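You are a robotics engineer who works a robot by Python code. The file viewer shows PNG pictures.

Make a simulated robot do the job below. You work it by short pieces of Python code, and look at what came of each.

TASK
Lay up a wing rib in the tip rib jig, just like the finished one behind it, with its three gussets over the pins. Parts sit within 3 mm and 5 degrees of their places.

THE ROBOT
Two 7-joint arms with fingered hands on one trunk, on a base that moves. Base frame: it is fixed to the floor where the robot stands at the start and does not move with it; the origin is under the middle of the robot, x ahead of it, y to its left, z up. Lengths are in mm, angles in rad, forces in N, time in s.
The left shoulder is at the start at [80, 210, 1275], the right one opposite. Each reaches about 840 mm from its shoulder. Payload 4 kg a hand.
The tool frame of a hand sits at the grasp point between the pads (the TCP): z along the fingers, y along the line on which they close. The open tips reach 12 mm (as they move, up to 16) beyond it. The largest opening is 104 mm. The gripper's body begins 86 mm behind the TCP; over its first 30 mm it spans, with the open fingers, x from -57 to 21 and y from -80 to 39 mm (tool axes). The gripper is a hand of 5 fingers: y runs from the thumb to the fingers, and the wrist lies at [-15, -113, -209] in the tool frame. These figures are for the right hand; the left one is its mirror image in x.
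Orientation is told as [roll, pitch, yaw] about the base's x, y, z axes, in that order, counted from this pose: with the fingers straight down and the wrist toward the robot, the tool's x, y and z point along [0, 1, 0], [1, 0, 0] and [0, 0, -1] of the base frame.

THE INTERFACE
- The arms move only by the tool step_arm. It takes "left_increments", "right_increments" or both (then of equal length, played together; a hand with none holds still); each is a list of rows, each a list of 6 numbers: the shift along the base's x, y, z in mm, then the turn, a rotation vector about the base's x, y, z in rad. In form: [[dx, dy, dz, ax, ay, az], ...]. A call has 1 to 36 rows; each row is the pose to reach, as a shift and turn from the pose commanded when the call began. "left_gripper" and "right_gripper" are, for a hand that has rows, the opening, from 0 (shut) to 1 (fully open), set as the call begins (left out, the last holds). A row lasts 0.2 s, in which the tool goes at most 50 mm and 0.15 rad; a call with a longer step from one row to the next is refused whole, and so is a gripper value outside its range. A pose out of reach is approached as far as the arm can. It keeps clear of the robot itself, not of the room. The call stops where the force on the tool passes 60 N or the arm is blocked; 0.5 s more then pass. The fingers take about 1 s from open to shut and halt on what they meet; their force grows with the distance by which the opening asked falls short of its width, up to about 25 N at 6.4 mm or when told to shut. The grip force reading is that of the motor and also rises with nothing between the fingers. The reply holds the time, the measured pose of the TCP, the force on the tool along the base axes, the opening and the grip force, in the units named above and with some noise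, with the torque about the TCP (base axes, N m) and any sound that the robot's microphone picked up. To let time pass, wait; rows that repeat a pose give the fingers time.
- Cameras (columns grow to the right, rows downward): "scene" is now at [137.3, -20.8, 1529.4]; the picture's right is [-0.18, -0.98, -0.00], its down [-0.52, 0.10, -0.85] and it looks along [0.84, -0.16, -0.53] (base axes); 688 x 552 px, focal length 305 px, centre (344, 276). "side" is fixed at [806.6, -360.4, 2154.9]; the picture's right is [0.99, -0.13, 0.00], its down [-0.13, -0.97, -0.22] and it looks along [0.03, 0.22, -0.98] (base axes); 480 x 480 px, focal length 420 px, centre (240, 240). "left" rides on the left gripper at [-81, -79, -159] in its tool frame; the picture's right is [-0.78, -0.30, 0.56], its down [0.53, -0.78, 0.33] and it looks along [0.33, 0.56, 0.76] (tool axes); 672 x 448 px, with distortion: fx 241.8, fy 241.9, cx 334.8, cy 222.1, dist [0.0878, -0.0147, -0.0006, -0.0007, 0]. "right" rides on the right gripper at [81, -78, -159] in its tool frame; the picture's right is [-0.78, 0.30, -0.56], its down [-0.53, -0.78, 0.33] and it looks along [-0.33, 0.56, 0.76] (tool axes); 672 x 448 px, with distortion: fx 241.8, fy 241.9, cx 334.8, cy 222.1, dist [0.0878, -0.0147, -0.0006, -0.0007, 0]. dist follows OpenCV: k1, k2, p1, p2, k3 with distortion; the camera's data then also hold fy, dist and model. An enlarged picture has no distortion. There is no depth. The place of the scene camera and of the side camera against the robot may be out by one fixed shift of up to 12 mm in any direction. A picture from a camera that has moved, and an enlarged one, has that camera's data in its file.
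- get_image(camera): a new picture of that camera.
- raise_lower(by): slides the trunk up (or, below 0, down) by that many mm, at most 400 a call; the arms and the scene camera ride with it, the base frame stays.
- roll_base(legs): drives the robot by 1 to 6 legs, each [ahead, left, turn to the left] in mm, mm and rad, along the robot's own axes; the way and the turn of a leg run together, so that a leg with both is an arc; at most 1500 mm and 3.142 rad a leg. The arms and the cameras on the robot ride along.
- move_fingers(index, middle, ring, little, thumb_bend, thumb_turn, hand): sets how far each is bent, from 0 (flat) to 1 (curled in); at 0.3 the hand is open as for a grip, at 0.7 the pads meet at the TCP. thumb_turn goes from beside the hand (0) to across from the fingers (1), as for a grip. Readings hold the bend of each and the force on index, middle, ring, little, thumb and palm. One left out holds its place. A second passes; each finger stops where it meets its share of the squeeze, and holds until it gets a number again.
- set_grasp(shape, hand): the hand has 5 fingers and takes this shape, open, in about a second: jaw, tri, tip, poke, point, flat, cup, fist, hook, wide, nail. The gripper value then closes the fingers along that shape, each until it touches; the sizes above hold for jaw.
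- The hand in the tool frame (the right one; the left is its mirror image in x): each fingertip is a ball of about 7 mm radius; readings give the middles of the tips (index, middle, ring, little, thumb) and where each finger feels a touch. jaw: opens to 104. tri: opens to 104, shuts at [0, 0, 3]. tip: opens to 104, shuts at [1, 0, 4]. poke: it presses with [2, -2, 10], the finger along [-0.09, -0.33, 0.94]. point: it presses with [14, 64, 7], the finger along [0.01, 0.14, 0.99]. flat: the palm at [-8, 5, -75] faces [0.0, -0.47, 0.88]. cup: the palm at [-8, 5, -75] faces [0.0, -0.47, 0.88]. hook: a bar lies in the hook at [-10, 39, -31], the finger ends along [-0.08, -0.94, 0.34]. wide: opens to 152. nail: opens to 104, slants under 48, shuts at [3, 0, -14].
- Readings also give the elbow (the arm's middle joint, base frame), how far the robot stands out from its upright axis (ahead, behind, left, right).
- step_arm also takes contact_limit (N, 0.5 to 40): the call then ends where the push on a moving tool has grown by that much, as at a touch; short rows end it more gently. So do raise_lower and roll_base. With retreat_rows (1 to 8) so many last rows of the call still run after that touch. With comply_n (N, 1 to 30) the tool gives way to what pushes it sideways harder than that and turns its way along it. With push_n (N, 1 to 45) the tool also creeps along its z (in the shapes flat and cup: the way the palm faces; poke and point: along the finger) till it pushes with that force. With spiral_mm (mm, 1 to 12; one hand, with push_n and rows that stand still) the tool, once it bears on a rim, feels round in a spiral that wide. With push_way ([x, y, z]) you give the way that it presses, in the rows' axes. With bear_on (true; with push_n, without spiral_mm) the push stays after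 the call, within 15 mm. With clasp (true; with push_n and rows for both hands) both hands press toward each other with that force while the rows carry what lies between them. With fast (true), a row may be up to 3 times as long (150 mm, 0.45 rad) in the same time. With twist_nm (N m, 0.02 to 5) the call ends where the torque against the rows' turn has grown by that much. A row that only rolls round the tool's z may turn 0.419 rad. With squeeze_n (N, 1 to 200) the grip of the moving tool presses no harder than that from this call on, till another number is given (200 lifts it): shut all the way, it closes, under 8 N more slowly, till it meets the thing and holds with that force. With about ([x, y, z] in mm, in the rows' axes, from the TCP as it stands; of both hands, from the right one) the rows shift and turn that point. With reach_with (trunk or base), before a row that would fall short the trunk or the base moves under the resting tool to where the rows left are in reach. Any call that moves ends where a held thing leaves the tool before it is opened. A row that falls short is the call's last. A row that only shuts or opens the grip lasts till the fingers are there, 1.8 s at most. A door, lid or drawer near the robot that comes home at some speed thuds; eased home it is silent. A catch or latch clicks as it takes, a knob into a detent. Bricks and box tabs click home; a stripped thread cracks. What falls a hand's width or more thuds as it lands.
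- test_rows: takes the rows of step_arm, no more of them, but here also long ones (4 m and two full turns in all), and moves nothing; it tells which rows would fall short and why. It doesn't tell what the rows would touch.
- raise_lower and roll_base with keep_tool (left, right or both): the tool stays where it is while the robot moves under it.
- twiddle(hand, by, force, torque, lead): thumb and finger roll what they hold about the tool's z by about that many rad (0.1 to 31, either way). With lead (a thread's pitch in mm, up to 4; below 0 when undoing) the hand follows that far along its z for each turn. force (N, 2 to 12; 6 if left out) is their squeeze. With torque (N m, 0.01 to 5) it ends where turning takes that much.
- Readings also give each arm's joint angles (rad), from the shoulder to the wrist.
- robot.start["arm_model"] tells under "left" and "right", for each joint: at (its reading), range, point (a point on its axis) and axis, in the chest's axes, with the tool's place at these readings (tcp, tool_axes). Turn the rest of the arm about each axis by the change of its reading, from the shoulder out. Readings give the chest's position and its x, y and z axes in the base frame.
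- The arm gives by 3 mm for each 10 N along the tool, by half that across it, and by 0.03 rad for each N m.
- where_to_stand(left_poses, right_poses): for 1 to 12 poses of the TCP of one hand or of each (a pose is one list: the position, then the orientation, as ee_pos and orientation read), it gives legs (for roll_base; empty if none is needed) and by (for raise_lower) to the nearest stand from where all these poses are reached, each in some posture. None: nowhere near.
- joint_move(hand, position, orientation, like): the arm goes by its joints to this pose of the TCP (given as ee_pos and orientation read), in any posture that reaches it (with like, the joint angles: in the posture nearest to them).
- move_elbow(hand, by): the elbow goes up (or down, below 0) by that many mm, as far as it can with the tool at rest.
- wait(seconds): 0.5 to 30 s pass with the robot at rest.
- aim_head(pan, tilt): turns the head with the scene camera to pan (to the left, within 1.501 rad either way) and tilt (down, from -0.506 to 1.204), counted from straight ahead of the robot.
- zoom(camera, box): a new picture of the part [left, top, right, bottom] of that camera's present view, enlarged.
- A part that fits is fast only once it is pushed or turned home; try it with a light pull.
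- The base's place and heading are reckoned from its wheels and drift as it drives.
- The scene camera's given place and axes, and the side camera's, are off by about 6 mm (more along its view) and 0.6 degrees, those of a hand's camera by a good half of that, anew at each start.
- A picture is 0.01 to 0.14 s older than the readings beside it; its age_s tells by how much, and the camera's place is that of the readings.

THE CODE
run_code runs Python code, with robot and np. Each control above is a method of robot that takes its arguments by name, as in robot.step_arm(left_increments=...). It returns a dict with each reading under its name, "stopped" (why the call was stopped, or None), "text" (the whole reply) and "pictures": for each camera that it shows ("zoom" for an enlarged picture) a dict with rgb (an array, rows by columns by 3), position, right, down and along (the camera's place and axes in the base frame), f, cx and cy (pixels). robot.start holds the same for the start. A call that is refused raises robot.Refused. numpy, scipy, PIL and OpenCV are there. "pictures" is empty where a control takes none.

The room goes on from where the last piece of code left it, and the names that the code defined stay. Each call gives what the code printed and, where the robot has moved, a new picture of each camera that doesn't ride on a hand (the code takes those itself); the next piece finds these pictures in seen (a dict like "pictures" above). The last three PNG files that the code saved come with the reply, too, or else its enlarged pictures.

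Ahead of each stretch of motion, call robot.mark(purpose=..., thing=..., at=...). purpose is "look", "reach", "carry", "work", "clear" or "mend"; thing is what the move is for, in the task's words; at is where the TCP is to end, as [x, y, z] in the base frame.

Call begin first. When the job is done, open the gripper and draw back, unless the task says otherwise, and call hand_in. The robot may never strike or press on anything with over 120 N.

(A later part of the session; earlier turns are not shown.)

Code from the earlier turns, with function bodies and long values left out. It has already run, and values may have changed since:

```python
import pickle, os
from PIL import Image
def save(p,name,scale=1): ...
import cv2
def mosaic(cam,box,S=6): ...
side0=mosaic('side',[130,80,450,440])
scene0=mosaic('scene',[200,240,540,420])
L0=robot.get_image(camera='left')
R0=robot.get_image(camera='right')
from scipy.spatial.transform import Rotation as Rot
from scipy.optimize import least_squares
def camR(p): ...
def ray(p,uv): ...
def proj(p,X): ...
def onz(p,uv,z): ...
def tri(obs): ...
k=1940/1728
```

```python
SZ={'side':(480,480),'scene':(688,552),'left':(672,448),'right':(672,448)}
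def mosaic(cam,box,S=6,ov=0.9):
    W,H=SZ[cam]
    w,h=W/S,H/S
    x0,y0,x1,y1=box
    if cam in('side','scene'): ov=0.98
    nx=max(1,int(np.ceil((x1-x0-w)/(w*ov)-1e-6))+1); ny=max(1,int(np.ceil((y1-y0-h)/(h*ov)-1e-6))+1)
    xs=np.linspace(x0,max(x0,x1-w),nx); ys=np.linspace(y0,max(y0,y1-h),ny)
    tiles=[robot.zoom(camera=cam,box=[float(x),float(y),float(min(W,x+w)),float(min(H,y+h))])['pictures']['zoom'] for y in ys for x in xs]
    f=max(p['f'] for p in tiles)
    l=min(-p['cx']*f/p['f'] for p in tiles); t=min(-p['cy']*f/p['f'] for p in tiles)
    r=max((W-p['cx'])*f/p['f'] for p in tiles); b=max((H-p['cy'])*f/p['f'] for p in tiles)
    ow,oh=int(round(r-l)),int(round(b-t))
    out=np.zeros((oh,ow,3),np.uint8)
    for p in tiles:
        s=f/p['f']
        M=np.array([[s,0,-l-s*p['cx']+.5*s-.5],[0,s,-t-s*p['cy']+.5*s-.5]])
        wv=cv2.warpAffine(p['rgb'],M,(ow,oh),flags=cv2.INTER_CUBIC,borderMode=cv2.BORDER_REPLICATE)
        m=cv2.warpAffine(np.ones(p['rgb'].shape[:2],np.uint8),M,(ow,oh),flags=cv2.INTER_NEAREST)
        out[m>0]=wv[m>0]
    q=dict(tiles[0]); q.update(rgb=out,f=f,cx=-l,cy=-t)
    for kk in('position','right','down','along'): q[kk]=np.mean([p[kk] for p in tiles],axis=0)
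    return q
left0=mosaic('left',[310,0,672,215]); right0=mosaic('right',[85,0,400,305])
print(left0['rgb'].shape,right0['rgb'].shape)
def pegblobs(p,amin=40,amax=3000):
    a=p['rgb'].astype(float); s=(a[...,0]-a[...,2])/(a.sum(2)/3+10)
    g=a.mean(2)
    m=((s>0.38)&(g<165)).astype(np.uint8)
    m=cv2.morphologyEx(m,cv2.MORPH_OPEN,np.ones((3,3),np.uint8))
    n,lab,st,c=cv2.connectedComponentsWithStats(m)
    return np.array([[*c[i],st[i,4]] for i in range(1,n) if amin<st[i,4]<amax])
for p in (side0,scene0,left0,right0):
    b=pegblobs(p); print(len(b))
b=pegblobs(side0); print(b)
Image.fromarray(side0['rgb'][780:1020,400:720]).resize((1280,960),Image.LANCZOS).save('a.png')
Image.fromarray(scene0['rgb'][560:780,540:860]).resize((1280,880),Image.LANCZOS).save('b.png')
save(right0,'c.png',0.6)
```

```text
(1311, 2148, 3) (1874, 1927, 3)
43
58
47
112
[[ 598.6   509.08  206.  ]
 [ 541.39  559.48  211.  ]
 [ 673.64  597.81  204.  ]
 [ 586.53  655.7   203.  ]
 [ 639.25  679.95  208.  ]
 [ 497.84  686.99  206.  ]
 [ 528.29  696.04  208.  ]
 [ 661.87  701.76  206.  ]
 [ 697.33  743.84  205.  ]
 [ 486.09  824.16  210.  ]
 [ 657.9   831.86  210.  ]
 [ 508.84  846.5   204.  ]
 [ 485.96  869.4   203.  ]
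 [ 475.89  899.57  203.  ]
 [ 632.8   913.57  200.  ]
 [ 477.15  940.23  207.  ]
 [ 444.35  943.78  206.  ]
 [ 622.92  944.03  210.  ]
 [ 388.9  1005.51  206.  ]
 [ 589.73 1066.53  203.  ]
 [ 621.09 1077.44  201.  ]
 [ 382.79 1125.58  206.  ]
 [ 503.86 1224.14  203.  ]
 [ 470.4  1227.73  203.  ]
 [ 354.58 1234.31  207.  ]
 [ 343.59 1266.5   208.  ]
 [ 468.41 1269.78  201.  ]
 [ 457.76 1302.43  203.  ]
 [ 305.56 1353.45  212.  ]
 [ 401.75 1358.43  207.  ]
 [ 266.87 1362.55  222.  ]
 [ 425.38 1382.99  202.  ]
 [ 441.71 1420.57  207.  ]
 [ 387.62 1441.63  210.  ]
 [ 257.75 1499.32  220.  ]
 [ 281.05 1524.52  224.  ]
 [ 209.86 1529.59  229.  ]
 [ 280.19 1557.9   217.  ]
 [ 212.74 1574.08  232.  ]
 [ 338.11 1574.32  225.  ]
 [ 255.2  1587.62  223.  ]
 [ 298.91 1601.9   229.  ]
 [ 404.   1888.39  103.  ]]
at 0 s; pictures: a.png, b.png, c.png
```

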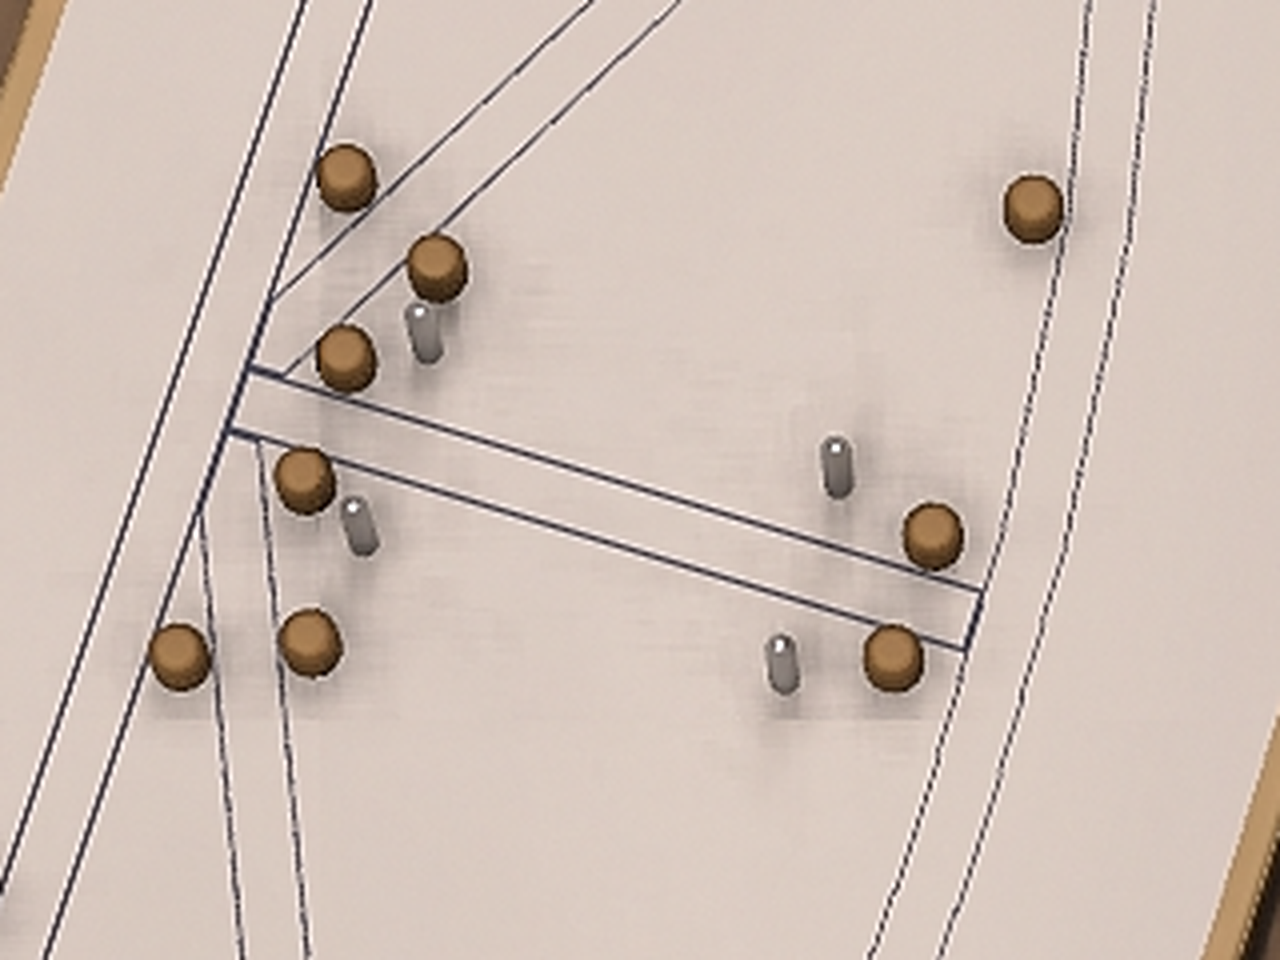

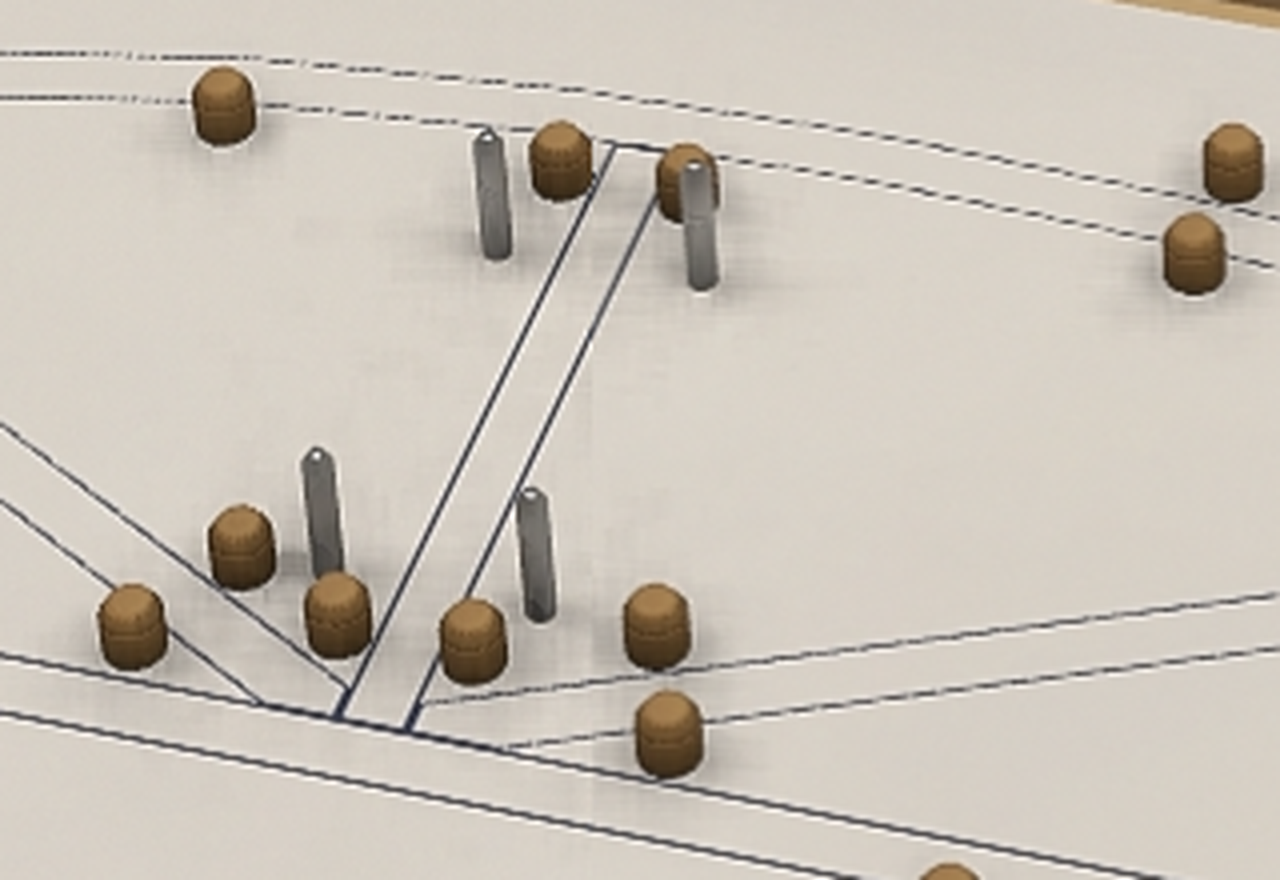

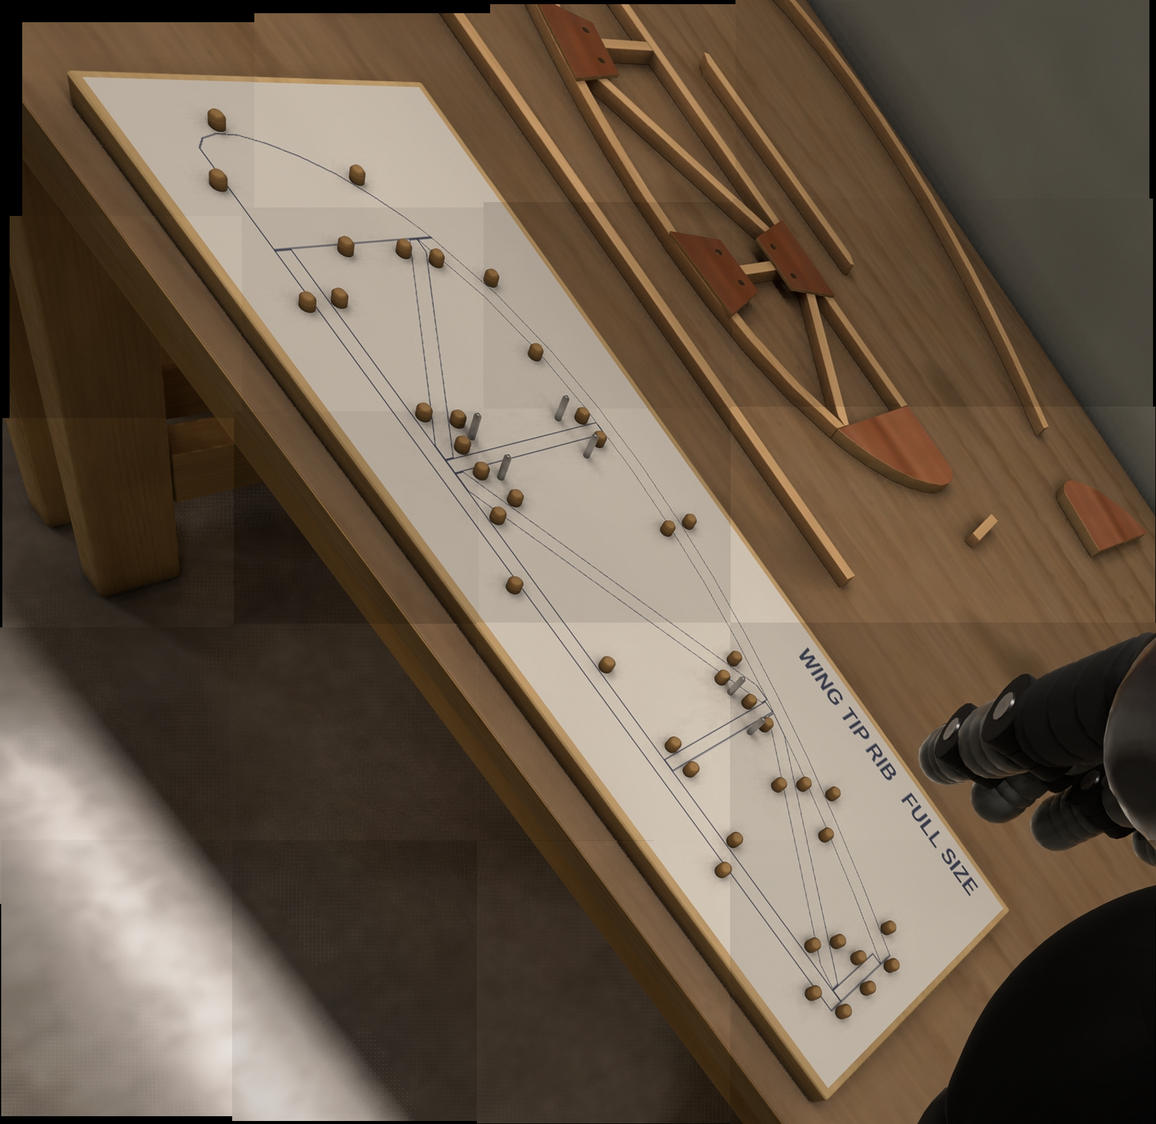

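```python
ps=pegblobs(side0)[:42,:2]
def adj(p,x):
    q=dict(p); R=camR(p)@Rot.from_rotvec(x[3:6]).as_matrix().T
    q['position']=np.array(p['position'])+x[:3]; q['right'],q['down'],q['along']=R; return q
def match(p,X,b,tols=(40,15,6,3)):
    uv=proj(p,X); H=np.eye(3)
    # coarse shift search
    best=(-1,None)
    for i in range(len(uv)):
        for j in range(len(b)):
            s=b[j,:2]-uv[i]
            if np.linalg.norm(s)>70: continue
            d=np.linalg.norm((uv+s)[:,None]-b[None,:,:2],axis=2).min(1)
            sc=np.sum(np.exp(-(d/7)**2))
            if sc>best[0]: best=(sc,s)
    cur=uv+best[1]
    for t in (10,8,5,3):
        d=np.linalg.norm(cur[:,None]-b[None,:,:2],axis=2); j=d.argmin(1); ok=d.min(1)<t
        H,_=cv2.findHomography(uv[ok],b[j[ok],:2],0)
        cur=cv2.perspectiveTransform(uv[None],H)[0]
    d=np.linalg.norm(cur[:,None]-b[None,:,:2],axis=2); j=d.argmin(1); ok=d.min(1)<1.5
    return np.where(ok)[0],b[j[ok],:2]
X0=onz(side0,ps,877)
views=[side0,scene0,left0,right0]; obs=[(np.arange(42),ps)]
for p in views[1:]:
    o=match(p,X0,pegblobs(p)); obs.append(o); print(len(o[0]))
def res(x):
    r=[]; X=np.c_[x[25:].reshape(-1,2),np.full(42,x[24])]
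    for i,(p,(idx,uv)) in enumerate(zip(views,obs)):
        c=x[6*i:6*i+6]; r.append(((proj(adj(p,c),X[idx])-uv)/0.4).ravel())
        sp,sr=((8,0.007) if i<2 else (2.5,0.004))
        r.append(c[:3]/sp); r.append(c[3:]/sr)
    return np.concatenate(r)
x0=np.r_[np.zeros(24),877,X0[:,:2].ravel()]
s=least_squares(res,x0,x_scale=np.r_[np.tile([1,1,1,.001,.001,.001],4),np.ones(85)],loss='soft_l1')
print(s.cost,s.x[24]); print(s.x[:24].reshape(4,6)*[1,1,1,57.3,57.3,57.3])
PEG=np.c_[s.x[25:].reshape(-1,2),np.full(42,s.x[24])]
V=[adj(p,s.x[6*i:6*i+6]) for i,p in enumerate(views)]
for p,(idx,uv) in zip(V,obs): print(np.std(proj(p,PEG[idx])-uv,axis=0))
for nm,a,b in [('paper corner',(117,1430),(1514,987)),('line nose',(470,564),(355,701)),('line nose top',(611,605),(436,579)),('line tail',(188,1392),(1437,912)),('lower cap end',(682,1137),(1025,514)),('upper end',(1262,1233),(1043,209)),('gusset hole',(250,1725),(1789,824)),('diag end',(1556,323),(315,94))]:
    print(nm,tri([(V[0],np.array(a)*k),(V[1],b)]))
```

```text
40
30
40
12.45462716421708 883.5573264046534
[[ -5.46  -4.94  -5.17   0.04   0.33  -0.13]
 [-23.22  -7.     6.45   0.39  -0.63  -0.03]
 [  3.83   0.52  -0.42   0.37  -0.04   0.02]
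 [ -0.98   0.42   0.35   0.2   -0.05   0.09]]
[0.07 0.08]
[0.12 0.08]
[0.05 0.06]
[0.06 0.07]
paper corner (array([ 532.65, -370.  ,  880.31]), [0.3593053996903312, 0.3593053996902251])
line nose (array([785.8 , 101.94, 879.47]), [0.13680171522531384, 0.13680171522542955])
line nose top (array([865.75,  64.65, 879.73]), [0.14867061682279326, 0.14867061682265378])
line tail (array([ 572.91, -355.38,  879.79]), [0.1227834093661493, 0.12278340936614847])
lower cap end (array([ 862.92, -252.77,  873.48]), [0.3237925343555151, 0.3237925343554208])
upper end (array([1177.68, -349.7 ,  872.86]), [0.6562892593038352, 0.6562892593037406])
gusset hole (array([ 588.9 , -532.48,  875.93]), [0.18117331822806668, 0.18117331822808955])
diag end (array([1465.74,  167.84,  872.25]), [1.2569323631602773, 1.25693236316028])
at 0 s; pictures: none, as the robot has not moved
```

```python
from PIL import ImageDraw
A=tri([(V[0],np.array((470,564))*k),(V[1],(355,701))])[0]; B=tri([(V[0],np.array((188,1392))*k),(V[1],(1437,912))])[0]
eu=(B-A); eu[2]=0; eu/=np.linalg.norm(eu); ev=np.cross([0,0,1],eu)
RJ=np.array([eu,ev,[0,0,1.]]).T; OJ=np.array([A[0],A[1],879.7])
def toJ(p):
    q=dict(p); q['position']=RJ.T@(np.array(p['position'])-OJ); q['right'],q['down'],q['along']=camR(p)@RJ; return q
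VJ=[toJ(p) for p in V]
PJ=(PEG-OJ)@RJ
def ortho(p,box,z,S=4):
    u0,v0,u1,v1=box
    W,H=int((u1-u0)*S),int((v1-v0)*S)
    uu,vv=np.meshgrid(u0+(np.arange(W)+.5)/S,v1-(np.arange(H)+.5)/S)
    uv=proj(p,np.c_[uu.ravel(),vv.ravel(),np.full(W*H,z)]).astype(np.float32)
    return cv2.remap(p['rgb'],uv[:,0].reshape(H,W),uv[:,1].reshape(H,W),cv2.INTER_CUBIC)
def grid(img,box,S,step=50,polys=(),pts=(),col=(0,255,255)):
    u0,v0,u1,v1=box; im=Image.fromarray(img); d=ImageDraw.Draw(im,'RGBA')
    f=lambda u,v:((u-u0)*S-.5,(v1-v)*S-.5)
    if step:
      for u in np.arange(np.ceil(u0/step)*step,u1,step):
        d.line([f(u,v0),f(u,v1)],fill=(0,0,255,50)); d.text((f(u,v0)[0]+2,2),str(int(u)),fill=(0,0,255,255))
      for v in np.arange(np.ceil(v0/step)*step,v1,step):
        d.line([f(u0,v),f(u1,v)],fill=(0,0,255,50)); d.text((2,f(u0,v)[1]+2),str(int(v)),fill=(0,0,255,255))
    for P in polys:
        d.line([f(*q[:2]) for q in list(P)+[P[0]]],fill=col+(255,))
    for q in pts:
        x,y=f(*q[:2]); d.line([x-3,y,x+3,y],fill=(255,0,0,255)); d.line([x,y-3,x,y+3],fill=(255,0,0,255))
    return im
bx=[-110,-40,560,160]
grid(ortho(VJ[0],bx,0,3),bx,3,pts=PJ).save('a.png')
bx=[-300,-80,820,620]
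grid(ortho(VJ[0],bx,-6.5,1.7),bx,1.7).save('b.png')
print(np.arctan2(ev[1],ev[0]), RJ.T@(-OJ))
print(PJ)
```

```text
-0.4356838987926378 [ 424.04 -669.37 -879.7 ]
[[-76.59  15.43   3.86]
 [-40.22  -5.05   3.86]
 [-40.42  68.85   3.86]
 [  4.24  34.36   3.86]
 [  8.84  65.09   3.86]
 [ 34.64  -5.12   3.86]
 [ 34.66  11.89   3.86]
 [ 16.82  80.13   3.86]
 [ 33.44 104.73   3.86]
 [107.88  12.43   3.86]
 [ 85.31  99.25   3.86]
 [115.83  27.41   3.86]
 [130.98  19.99   3.86]
 [147.97  19.94   3.86]
 [131.05  99.83   3.86]
 [168.31  27.36   3.86]
 [175.06  11.76   3.86]
 [147.91  99.86   3.86]
 [214.37  -5.26   3.86]
 [214.15 102.95   3.86]
 [214.79 119.95   3.86]
 [274.3   11.8    3.86]
 [303.73  86.1    3.86]
 [310.48  70.5    3.86]
 [330.78  15.86   3.86]
 [347.78  15.86   3.86]
 [330.84  76.23   3.86]
 [347.82  76.21   3.86]
 [394.25  11.76   3.86]
 [382.45  58.33   3.86]
 [404.27  -5.25   3.86]
 [390.47  73.34   3.86]
 [405.47  86.93   3.86]
 [423.11  64.63   3.86]
 [468.55  12.38   3.86]
 [476.58  27.38   3.86]
 [489.27  -5.25   3.86]
 [491.82  32.21   3.86]
 [508.81   3.23   3.86]
 [490.74  61.85   3.86]
 [508.82  25.2    3.86]
 [508.82  47.78   3.86]]
at 0 s; pictures: b.png
```

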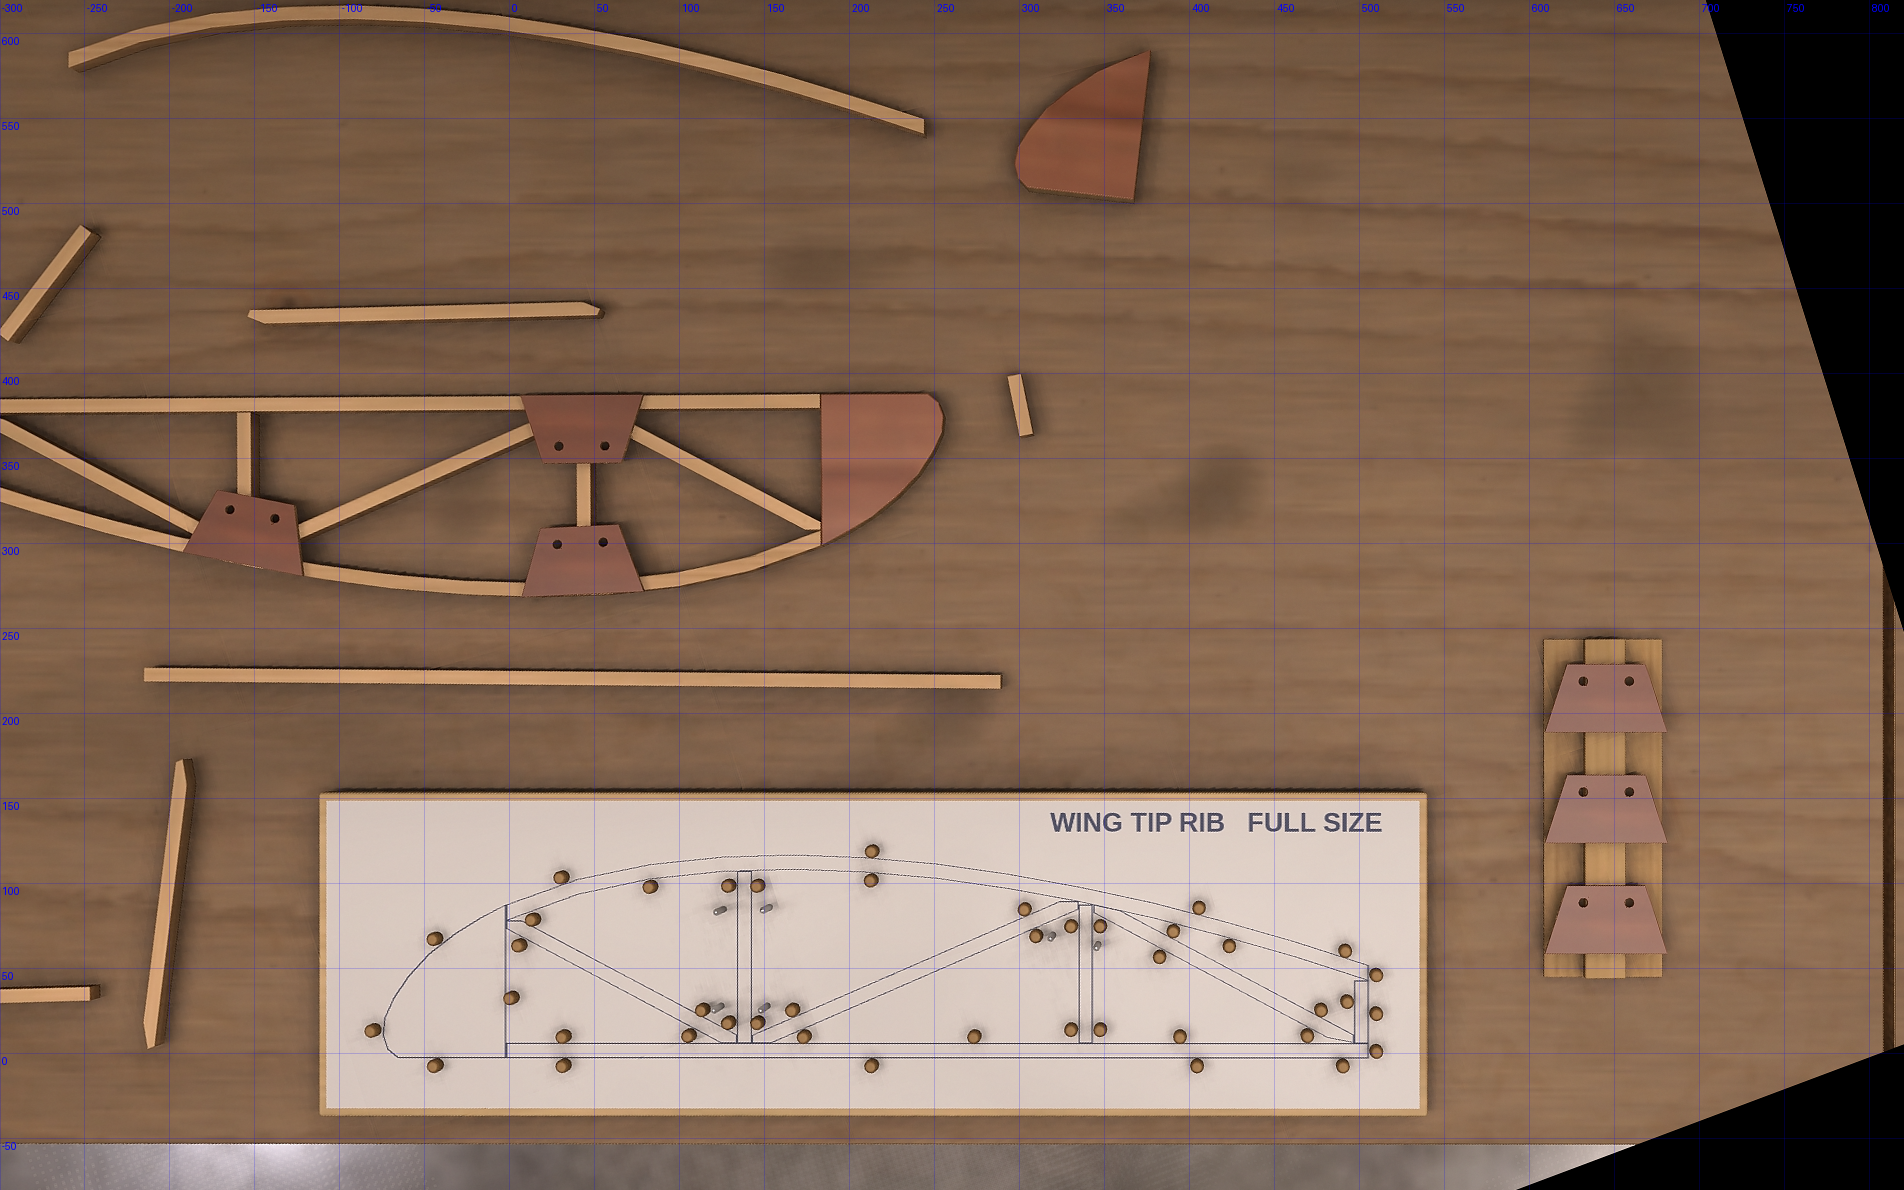

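```python
bx=[-420,-80,120,700]
grid(ortho(VJ[0],bx,-6.5,1.7),bx,1.7).save('b.png')
bx=[-90,-20,230,130]
grid(ortho(VJ[0],bx,0,6),bx,6,step=10,pts=PJ).save('a.png')
bx=[210,-20,530,130]
grid(ortho(VJ[0],bx,0,6),bx,6,step=10,pts=PJ).save('c.png')
```

```text
at 0 s; pictures: b.png, a.png, c.png
```

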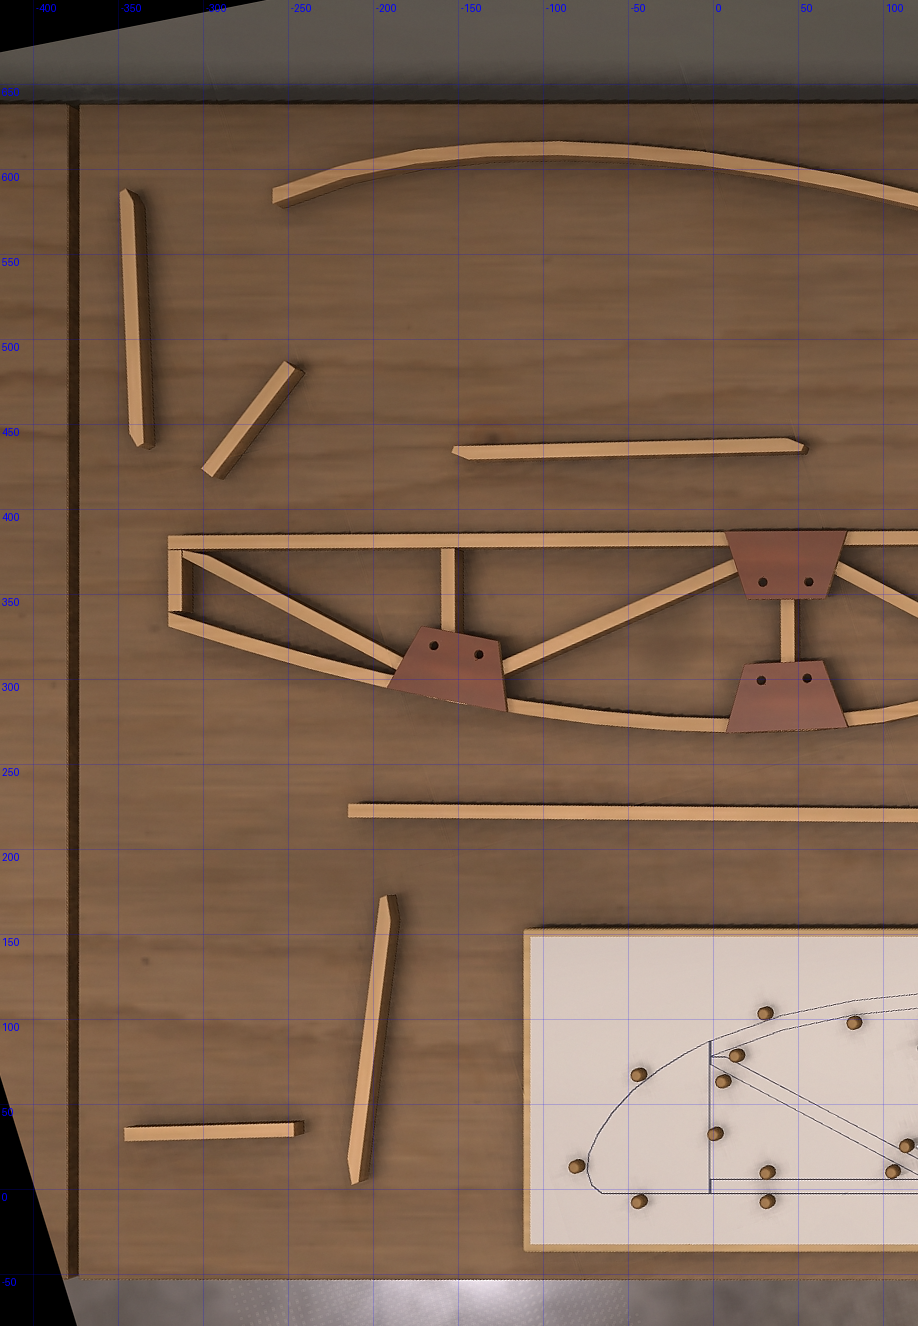

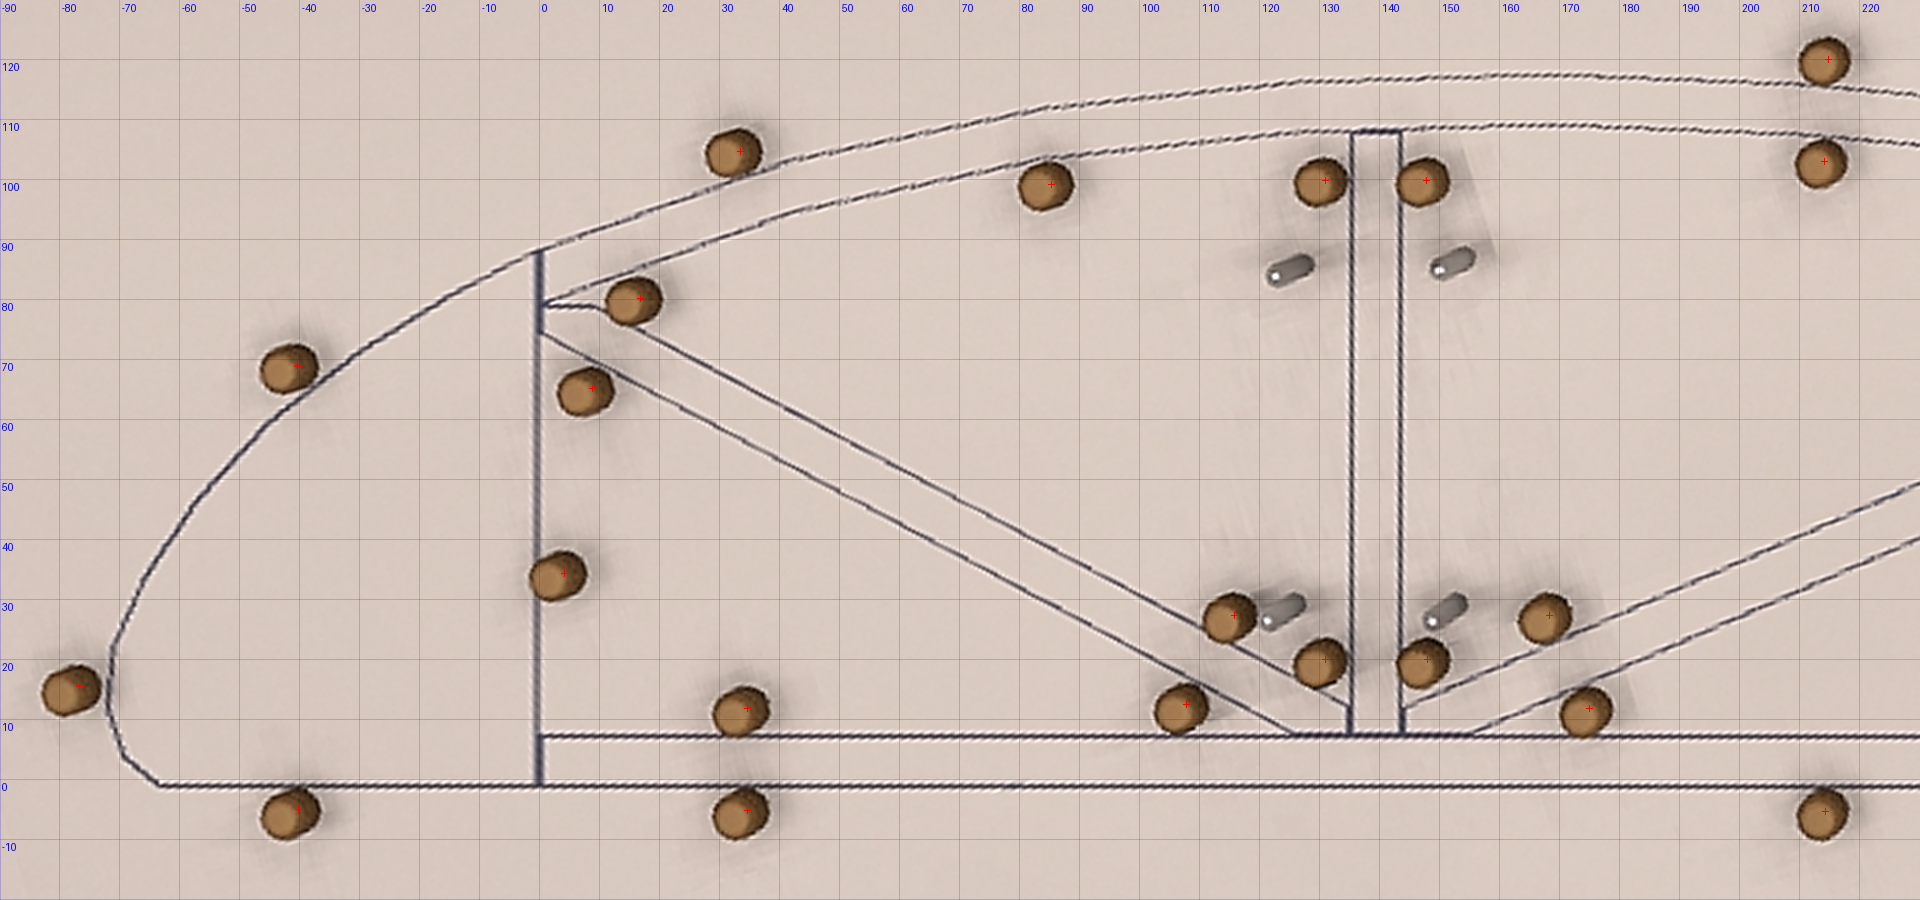

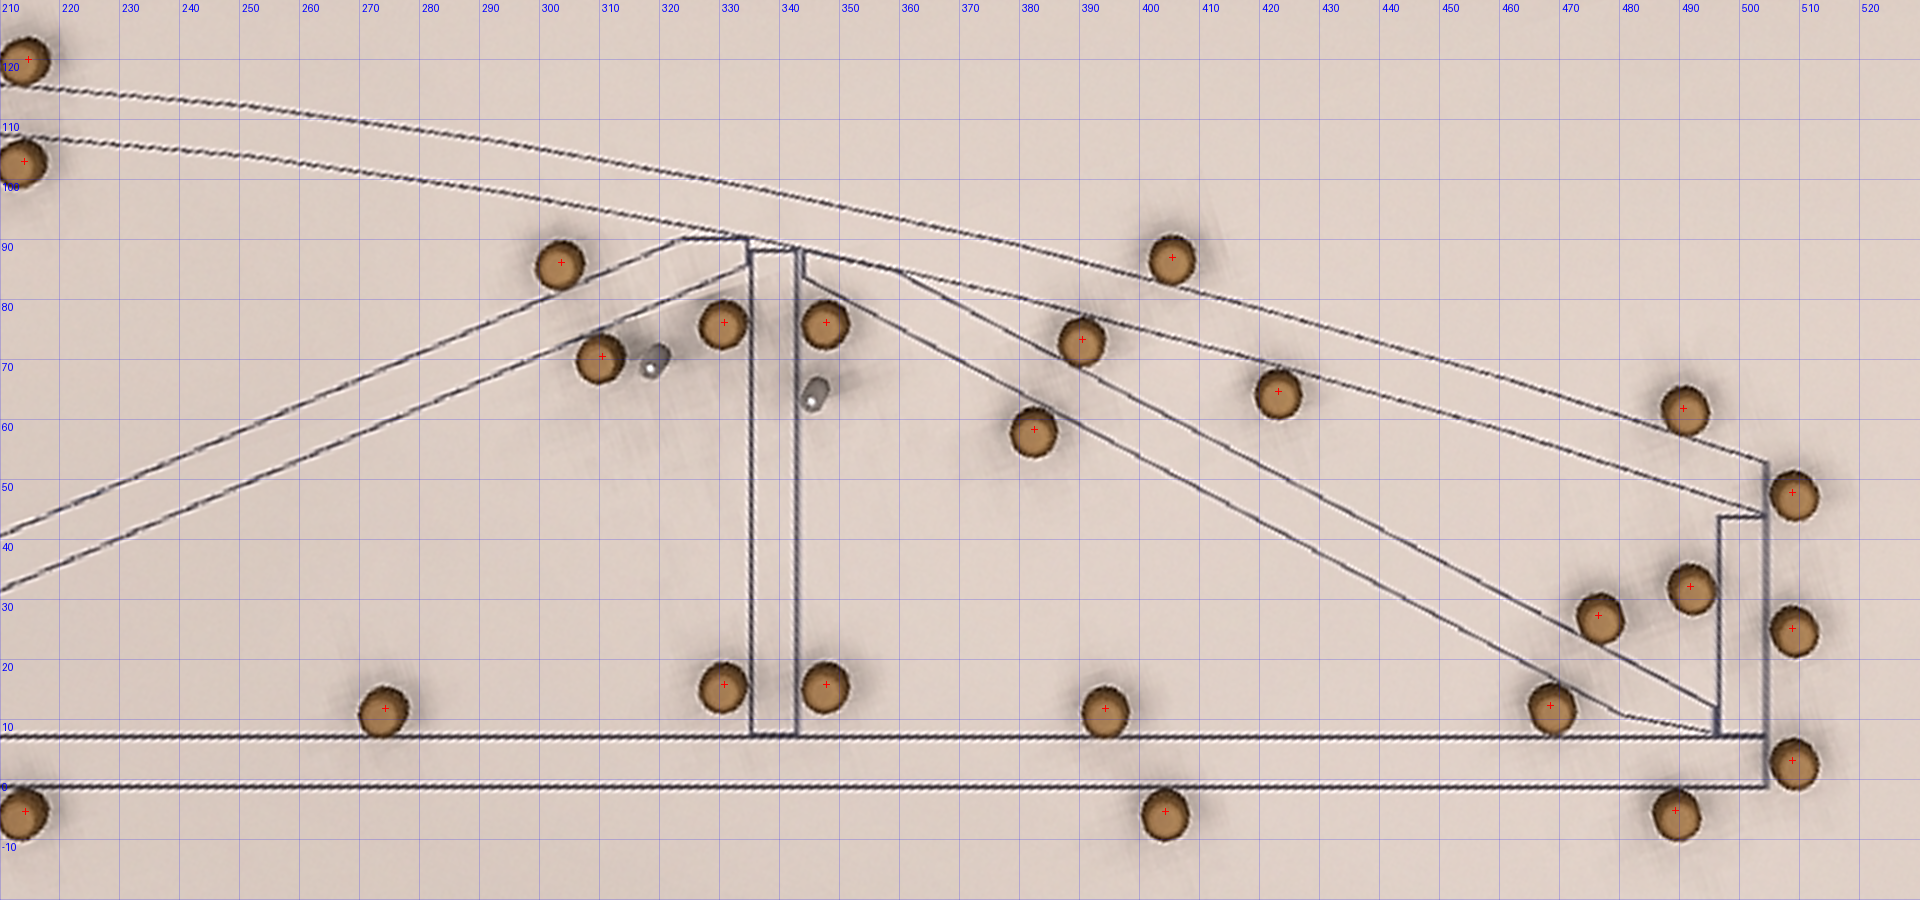

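```python
m=mosaic('side',[0,80,160,420],S=3); save(m,'a.png')
m2=mosaic('scene',[100,340,600,552],S=3); save(m2,'b.png'); print(m2['rgb'].shape)
def J2B(P): return OJ+np.array(P,float)@RJ.T
hd=np.arctan2(ev[1],ev[0])
for nm,P,yaw in [('upper',(-5,605,-5),0),('D1',(-342,513,-5),-1.5),('nose',(335,540,-5),1.5),('lower',(252,3,10),0)]:
    pose=[*J2B(P),0,0,hd+yaw]
    for h in('left','right'):
        print(nm,h,robot.where_to_stand(**{h+'_poses':[[float(a) for a in pose]]})['text'])
```

```text
(636, 1500, 3)
upper left legs: [[675.0, -75.0, 0.0], [0.0, 0.0, -0.262]]
by: -100.0
upper right legs: [[675.0, 75.0, 0.0]]
by: -100.0
D1 left legs: [[750.0, 150.0, 0.0], [0.0, 0.0, -0.524]]
by: -200.0
D1 right legs: [[1050.0, 825.0, 0.0]]
by: 0.0
nose left legs: [[525.0, -225.0, 0.0], [0.0, 0.0, -1.047]]
by: -100.0
nose right legs: [[600.0, -150.0, 0.0]]
by: -100.0
lower left legs: [[150.0, -75.0, 0.0]]
by: 0.0
lower right legs: [[75.0, 0.0, 0.0]]
by: 0.0
at 0 s; pictures: scene, side, a.png, b.png
```

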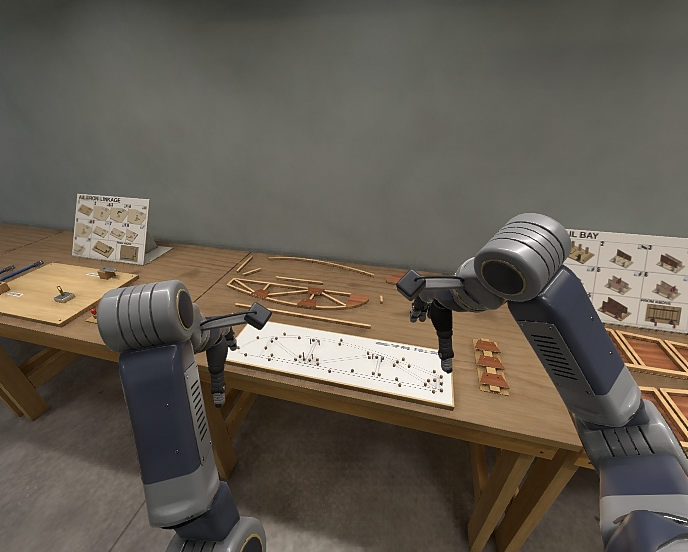

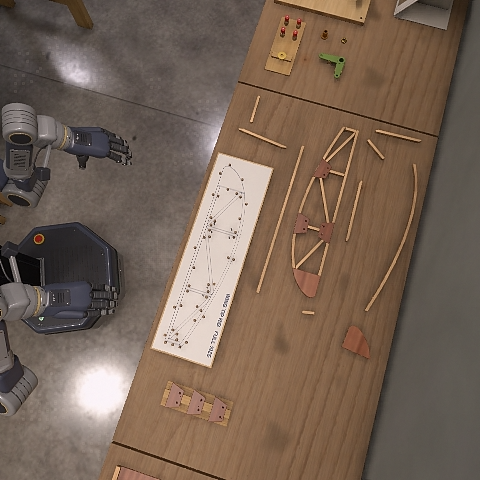

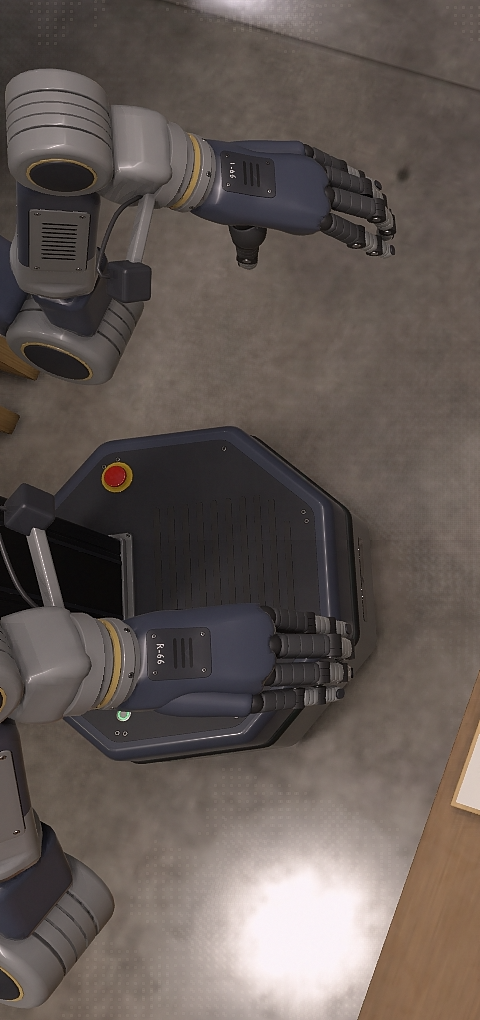

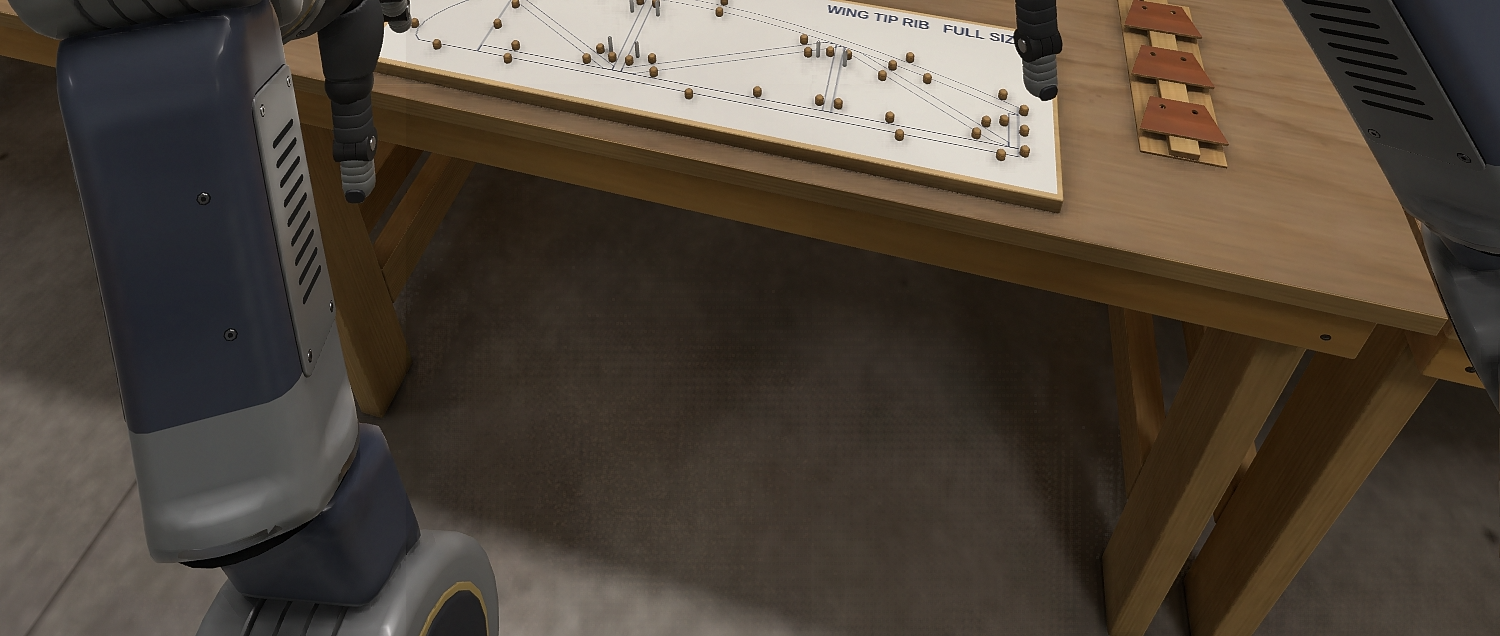

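```python
ms=adj(m,s.x[0:6]); m2J=toJ(adj(m2,s.x[6:12]))
for z in (0,200,300): print(z,onz(ms,[(378,610),(340,490),(240,428),(110,440),(130,760),(270,748),(132,533),(132,620)],z)[:,:2].tolist())
print('legs',onz(m2J,[(380,416),(412,355),(360,412),(1105,555),(1112,635),(1188,590)],-879.7))
AM=robot.start['arm_model']
def fk(h,q,full=False):
    a=AM[h]; R=np.eye(3); t=np.zeros(3); pts=[];axs=[]
    for i in range(7):
        p=np.array(a['point'][i]); ax=np.array(a['axis'][i]); ax=ax/np.linalg.norm(ax)
        pts.append(R@p+t); axs.append(R@ax)
        Ri=Rot.from_rotvec(ax*(q[i]-a['at'][i])).as_matrix()
        t=t+R@(p-Ri@p); R=R@Ri
    P=R@np.array(a['tcp'])+t; Rt=R@np.array(a['tool_axes']).T
    return (P,Rt,np.array(pts),np.array(axs)) if full else (P,Rt)
R0m=np.array([[0,1,0],[1,0,0],[0,0,-1.]]).T
def ori2R(o): return Rot.from_euler('xyz',o).as_matrix()@R0m
def R2ori(R): return Rot.from_matrix(R@R0m.T).as_euler('xyz')
def ik(h,P,R,q0,it=60,w=0.02):
    rg=np.array(AM[h]['range']); q=np.array(q0,float); mid=rg.mean(1); hr=(rg[:,1]-rg[:,0])/2
    for _ in range(it):
        p,r,pts,axs=fk(h,q,True)
        e=np.r_[(P-p)/300,Rot.from_matrix(R@r.T).as_rotvec()]
        Jm=np.r_[np.cross(axs,p-pts).T/300,axs.T]
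        Ji=Jm.T@np.linalg.inv(Jm@Jm.T+1e-3*np.eye(6))
        g=-((q-mid)/hr)**5*0.15
        dq=Ji@e+(np.eye(7)-Ji@Jm)@g
        dq*=min(1,0.4/np.abs(dq).max())
        q=np.clip(q+dq,rg[:,0],rg[:,1])
    p,r=fk(h,q)
    return q,np.linalg.norm(P-p),np.linalg.norm(Rot.from_matrix(R@r.T).as_rotvec()),np.min(np.minimum(q-rg[:,0],rg[:,1]-q))
for h in ('left','right'):
    pts=np.array(AM[h]['point']); print(np.linalg.norm(pts[3]-pts[1]),np.linalg.norm(pts[5]-pts[3]),np.linalg.norm(pts[6]-pts[5]), (pts[5]-AM[h]['tcp'])@np.array(AM[h]['tool_axes']).T)
# reach map for left hand
def reach(h,ub,vb,dz,P,yaw,pitch=0,head=0):
    c,s_=np.cos(head),np.sin(head)
    d=np.array([P[1]-vb,-(P[0]-ub)]); d=np.array([c*d[0]+s_*d[1],-s_*d[0]+c*d[1]])
    Pc=np.array([d[0],d[1],P[2]+879.7-1275-dz])
    R=Rot.from_euler('y',pitch).as_matrix()@ori2R([0,0,yaw-head])
    sg=1 if h=='left' else -1
    q0=np.array([0,0.9,0,1.0,0,-1.0,0.])
    best=None
    for q0 in (AM[h]['at'],[0,0.8,0,0.8,0,-0.8,0],[-0.5*sg,1.2,1.0*sg,1.2,-1*sg,-1.2,-sg*1.0]):
        r=ik(h,Pc,R,q0,it=40)
        sc=r[1]+300*r[2]-r[3]*3
        if best is None or sc<best[0]: best=(sc,r)
    return best[1]
for vb in(-100,-150,-200):
  for dz in (0,-100,-200):
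    r=reach('left',150,vb,dz,(-5,605,-5),0); r2=reach('left',150,vb,dz,(250,3,10),0); print(vb,dz,np.round(r[1:],2),np.round(r2[1:],2),r2[0])
```

```text
0 [[242.68401576862232, -37.53174219704346], [192.41483569482136, 181.36182587659323], [24.41765227566134, 317.3657411886986], [-204.7959181919631, 326.4143161457131], [-187.40089873817806, -232.70298048184114], [46.02613477226305, -244.30691485668598], [-171.5864575966807, 153.64258831896552], [-176.49069709977198, 1.8094671625166256]]
200 [[294.6401148326461, -68.02975439032025], [249.04772121305643, 130.49907981302397], [96.68013331558382, 253.84988902875898], [-111.20858323736377, 262.0566310231759], [-95.43190709518194, -245.04326258837443], [116.27827352914437, -255.5676264784778], [-81.08876037310597, 105.3586978193872], [-85.5367346090377, -32.34864918911251]]
300 [[320.6181643646579, -83.27876048695867], [277.36416397217397, 105.06770678123945], [132.81137383554506, 222.09196294878916], [-64.41491576006422, 229.87778846190736], [-49.44741127368377, -251.2134036416411], [151.40434290758492, -261.19798228937367], [-35.83991176131849, 81.21675256959799], [-40.05975336367044, -49.42770736492713]]
legs [[-320.05   11.86 -879.7 ]
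 [-321.21  106.29 -879.7 ]
 [-353.57    9.37 -879.7 ]
 [ 750.4    98.64 -879.7 ]
 [ 751.46   10.98 -879.7 ]
 [ 854.35   85.07 -879.7 ]]
300.6583609347992 300.68604889485647 70.08138126492659 [  15.03 -113.5  -209.3 ]
300.6852340904023 300.6622357397084 69.94133255808042 [ -14.94 -113.45 -209.19]
-100 0 [0.   0.   0.66] [17.36  0.07  0.  ] [-1.38  0.21 -0.55  1.74 -0.57 -2.01  1.66]
-100 -100 [0.   0.   0.85] [74.31  0.32  0.  ] [-1.84  0.4  -0.05  1.9  -0.86 -2.01  1.28]
-100 -200 [0.   0.   0.79] [126.57   0.34   0.  ] [-1.87  0.72  0.21  1.95 -1.38 -2.01  0.72]
-150 0 [0.3  0.   0.06] [0.05 0.   0.04] [-1.26  0.16 -0.49  1.78 -0.61 -1.97  1.51]
-150 -100 [0.02 0.   0.44] [47.79  0.2   0.  ] [-1.69  0.36 -0.02  1.94 -0.83 -2.01  1.17]
-150 -200 [0.01 0.   0.52] [78.62  0.23  0.  ] [-1.87  0.71  0.32  1.98 -1.29 -2.01  0.66]
-200 0 [135.26   0.26   0.  ] [0.04 0.   0.15] [-1.19  0.15 -0.37  1.79 -0.62 -1.86  1.36]
-200 -100 [34.17  0.06  0.22] [22.39  0.1   0.  ] [-1.55  0.35  0.02  1.94 -0.78 -2.01  1.06]
-200 -200 [16.85  0.02  0.04] [31.74  0.11  0.  ] [-1.87  0.72  0.44  1.97 -1.22 -2.01  0.58]
at 0 s; pictures: none, as the robot has not moved
```

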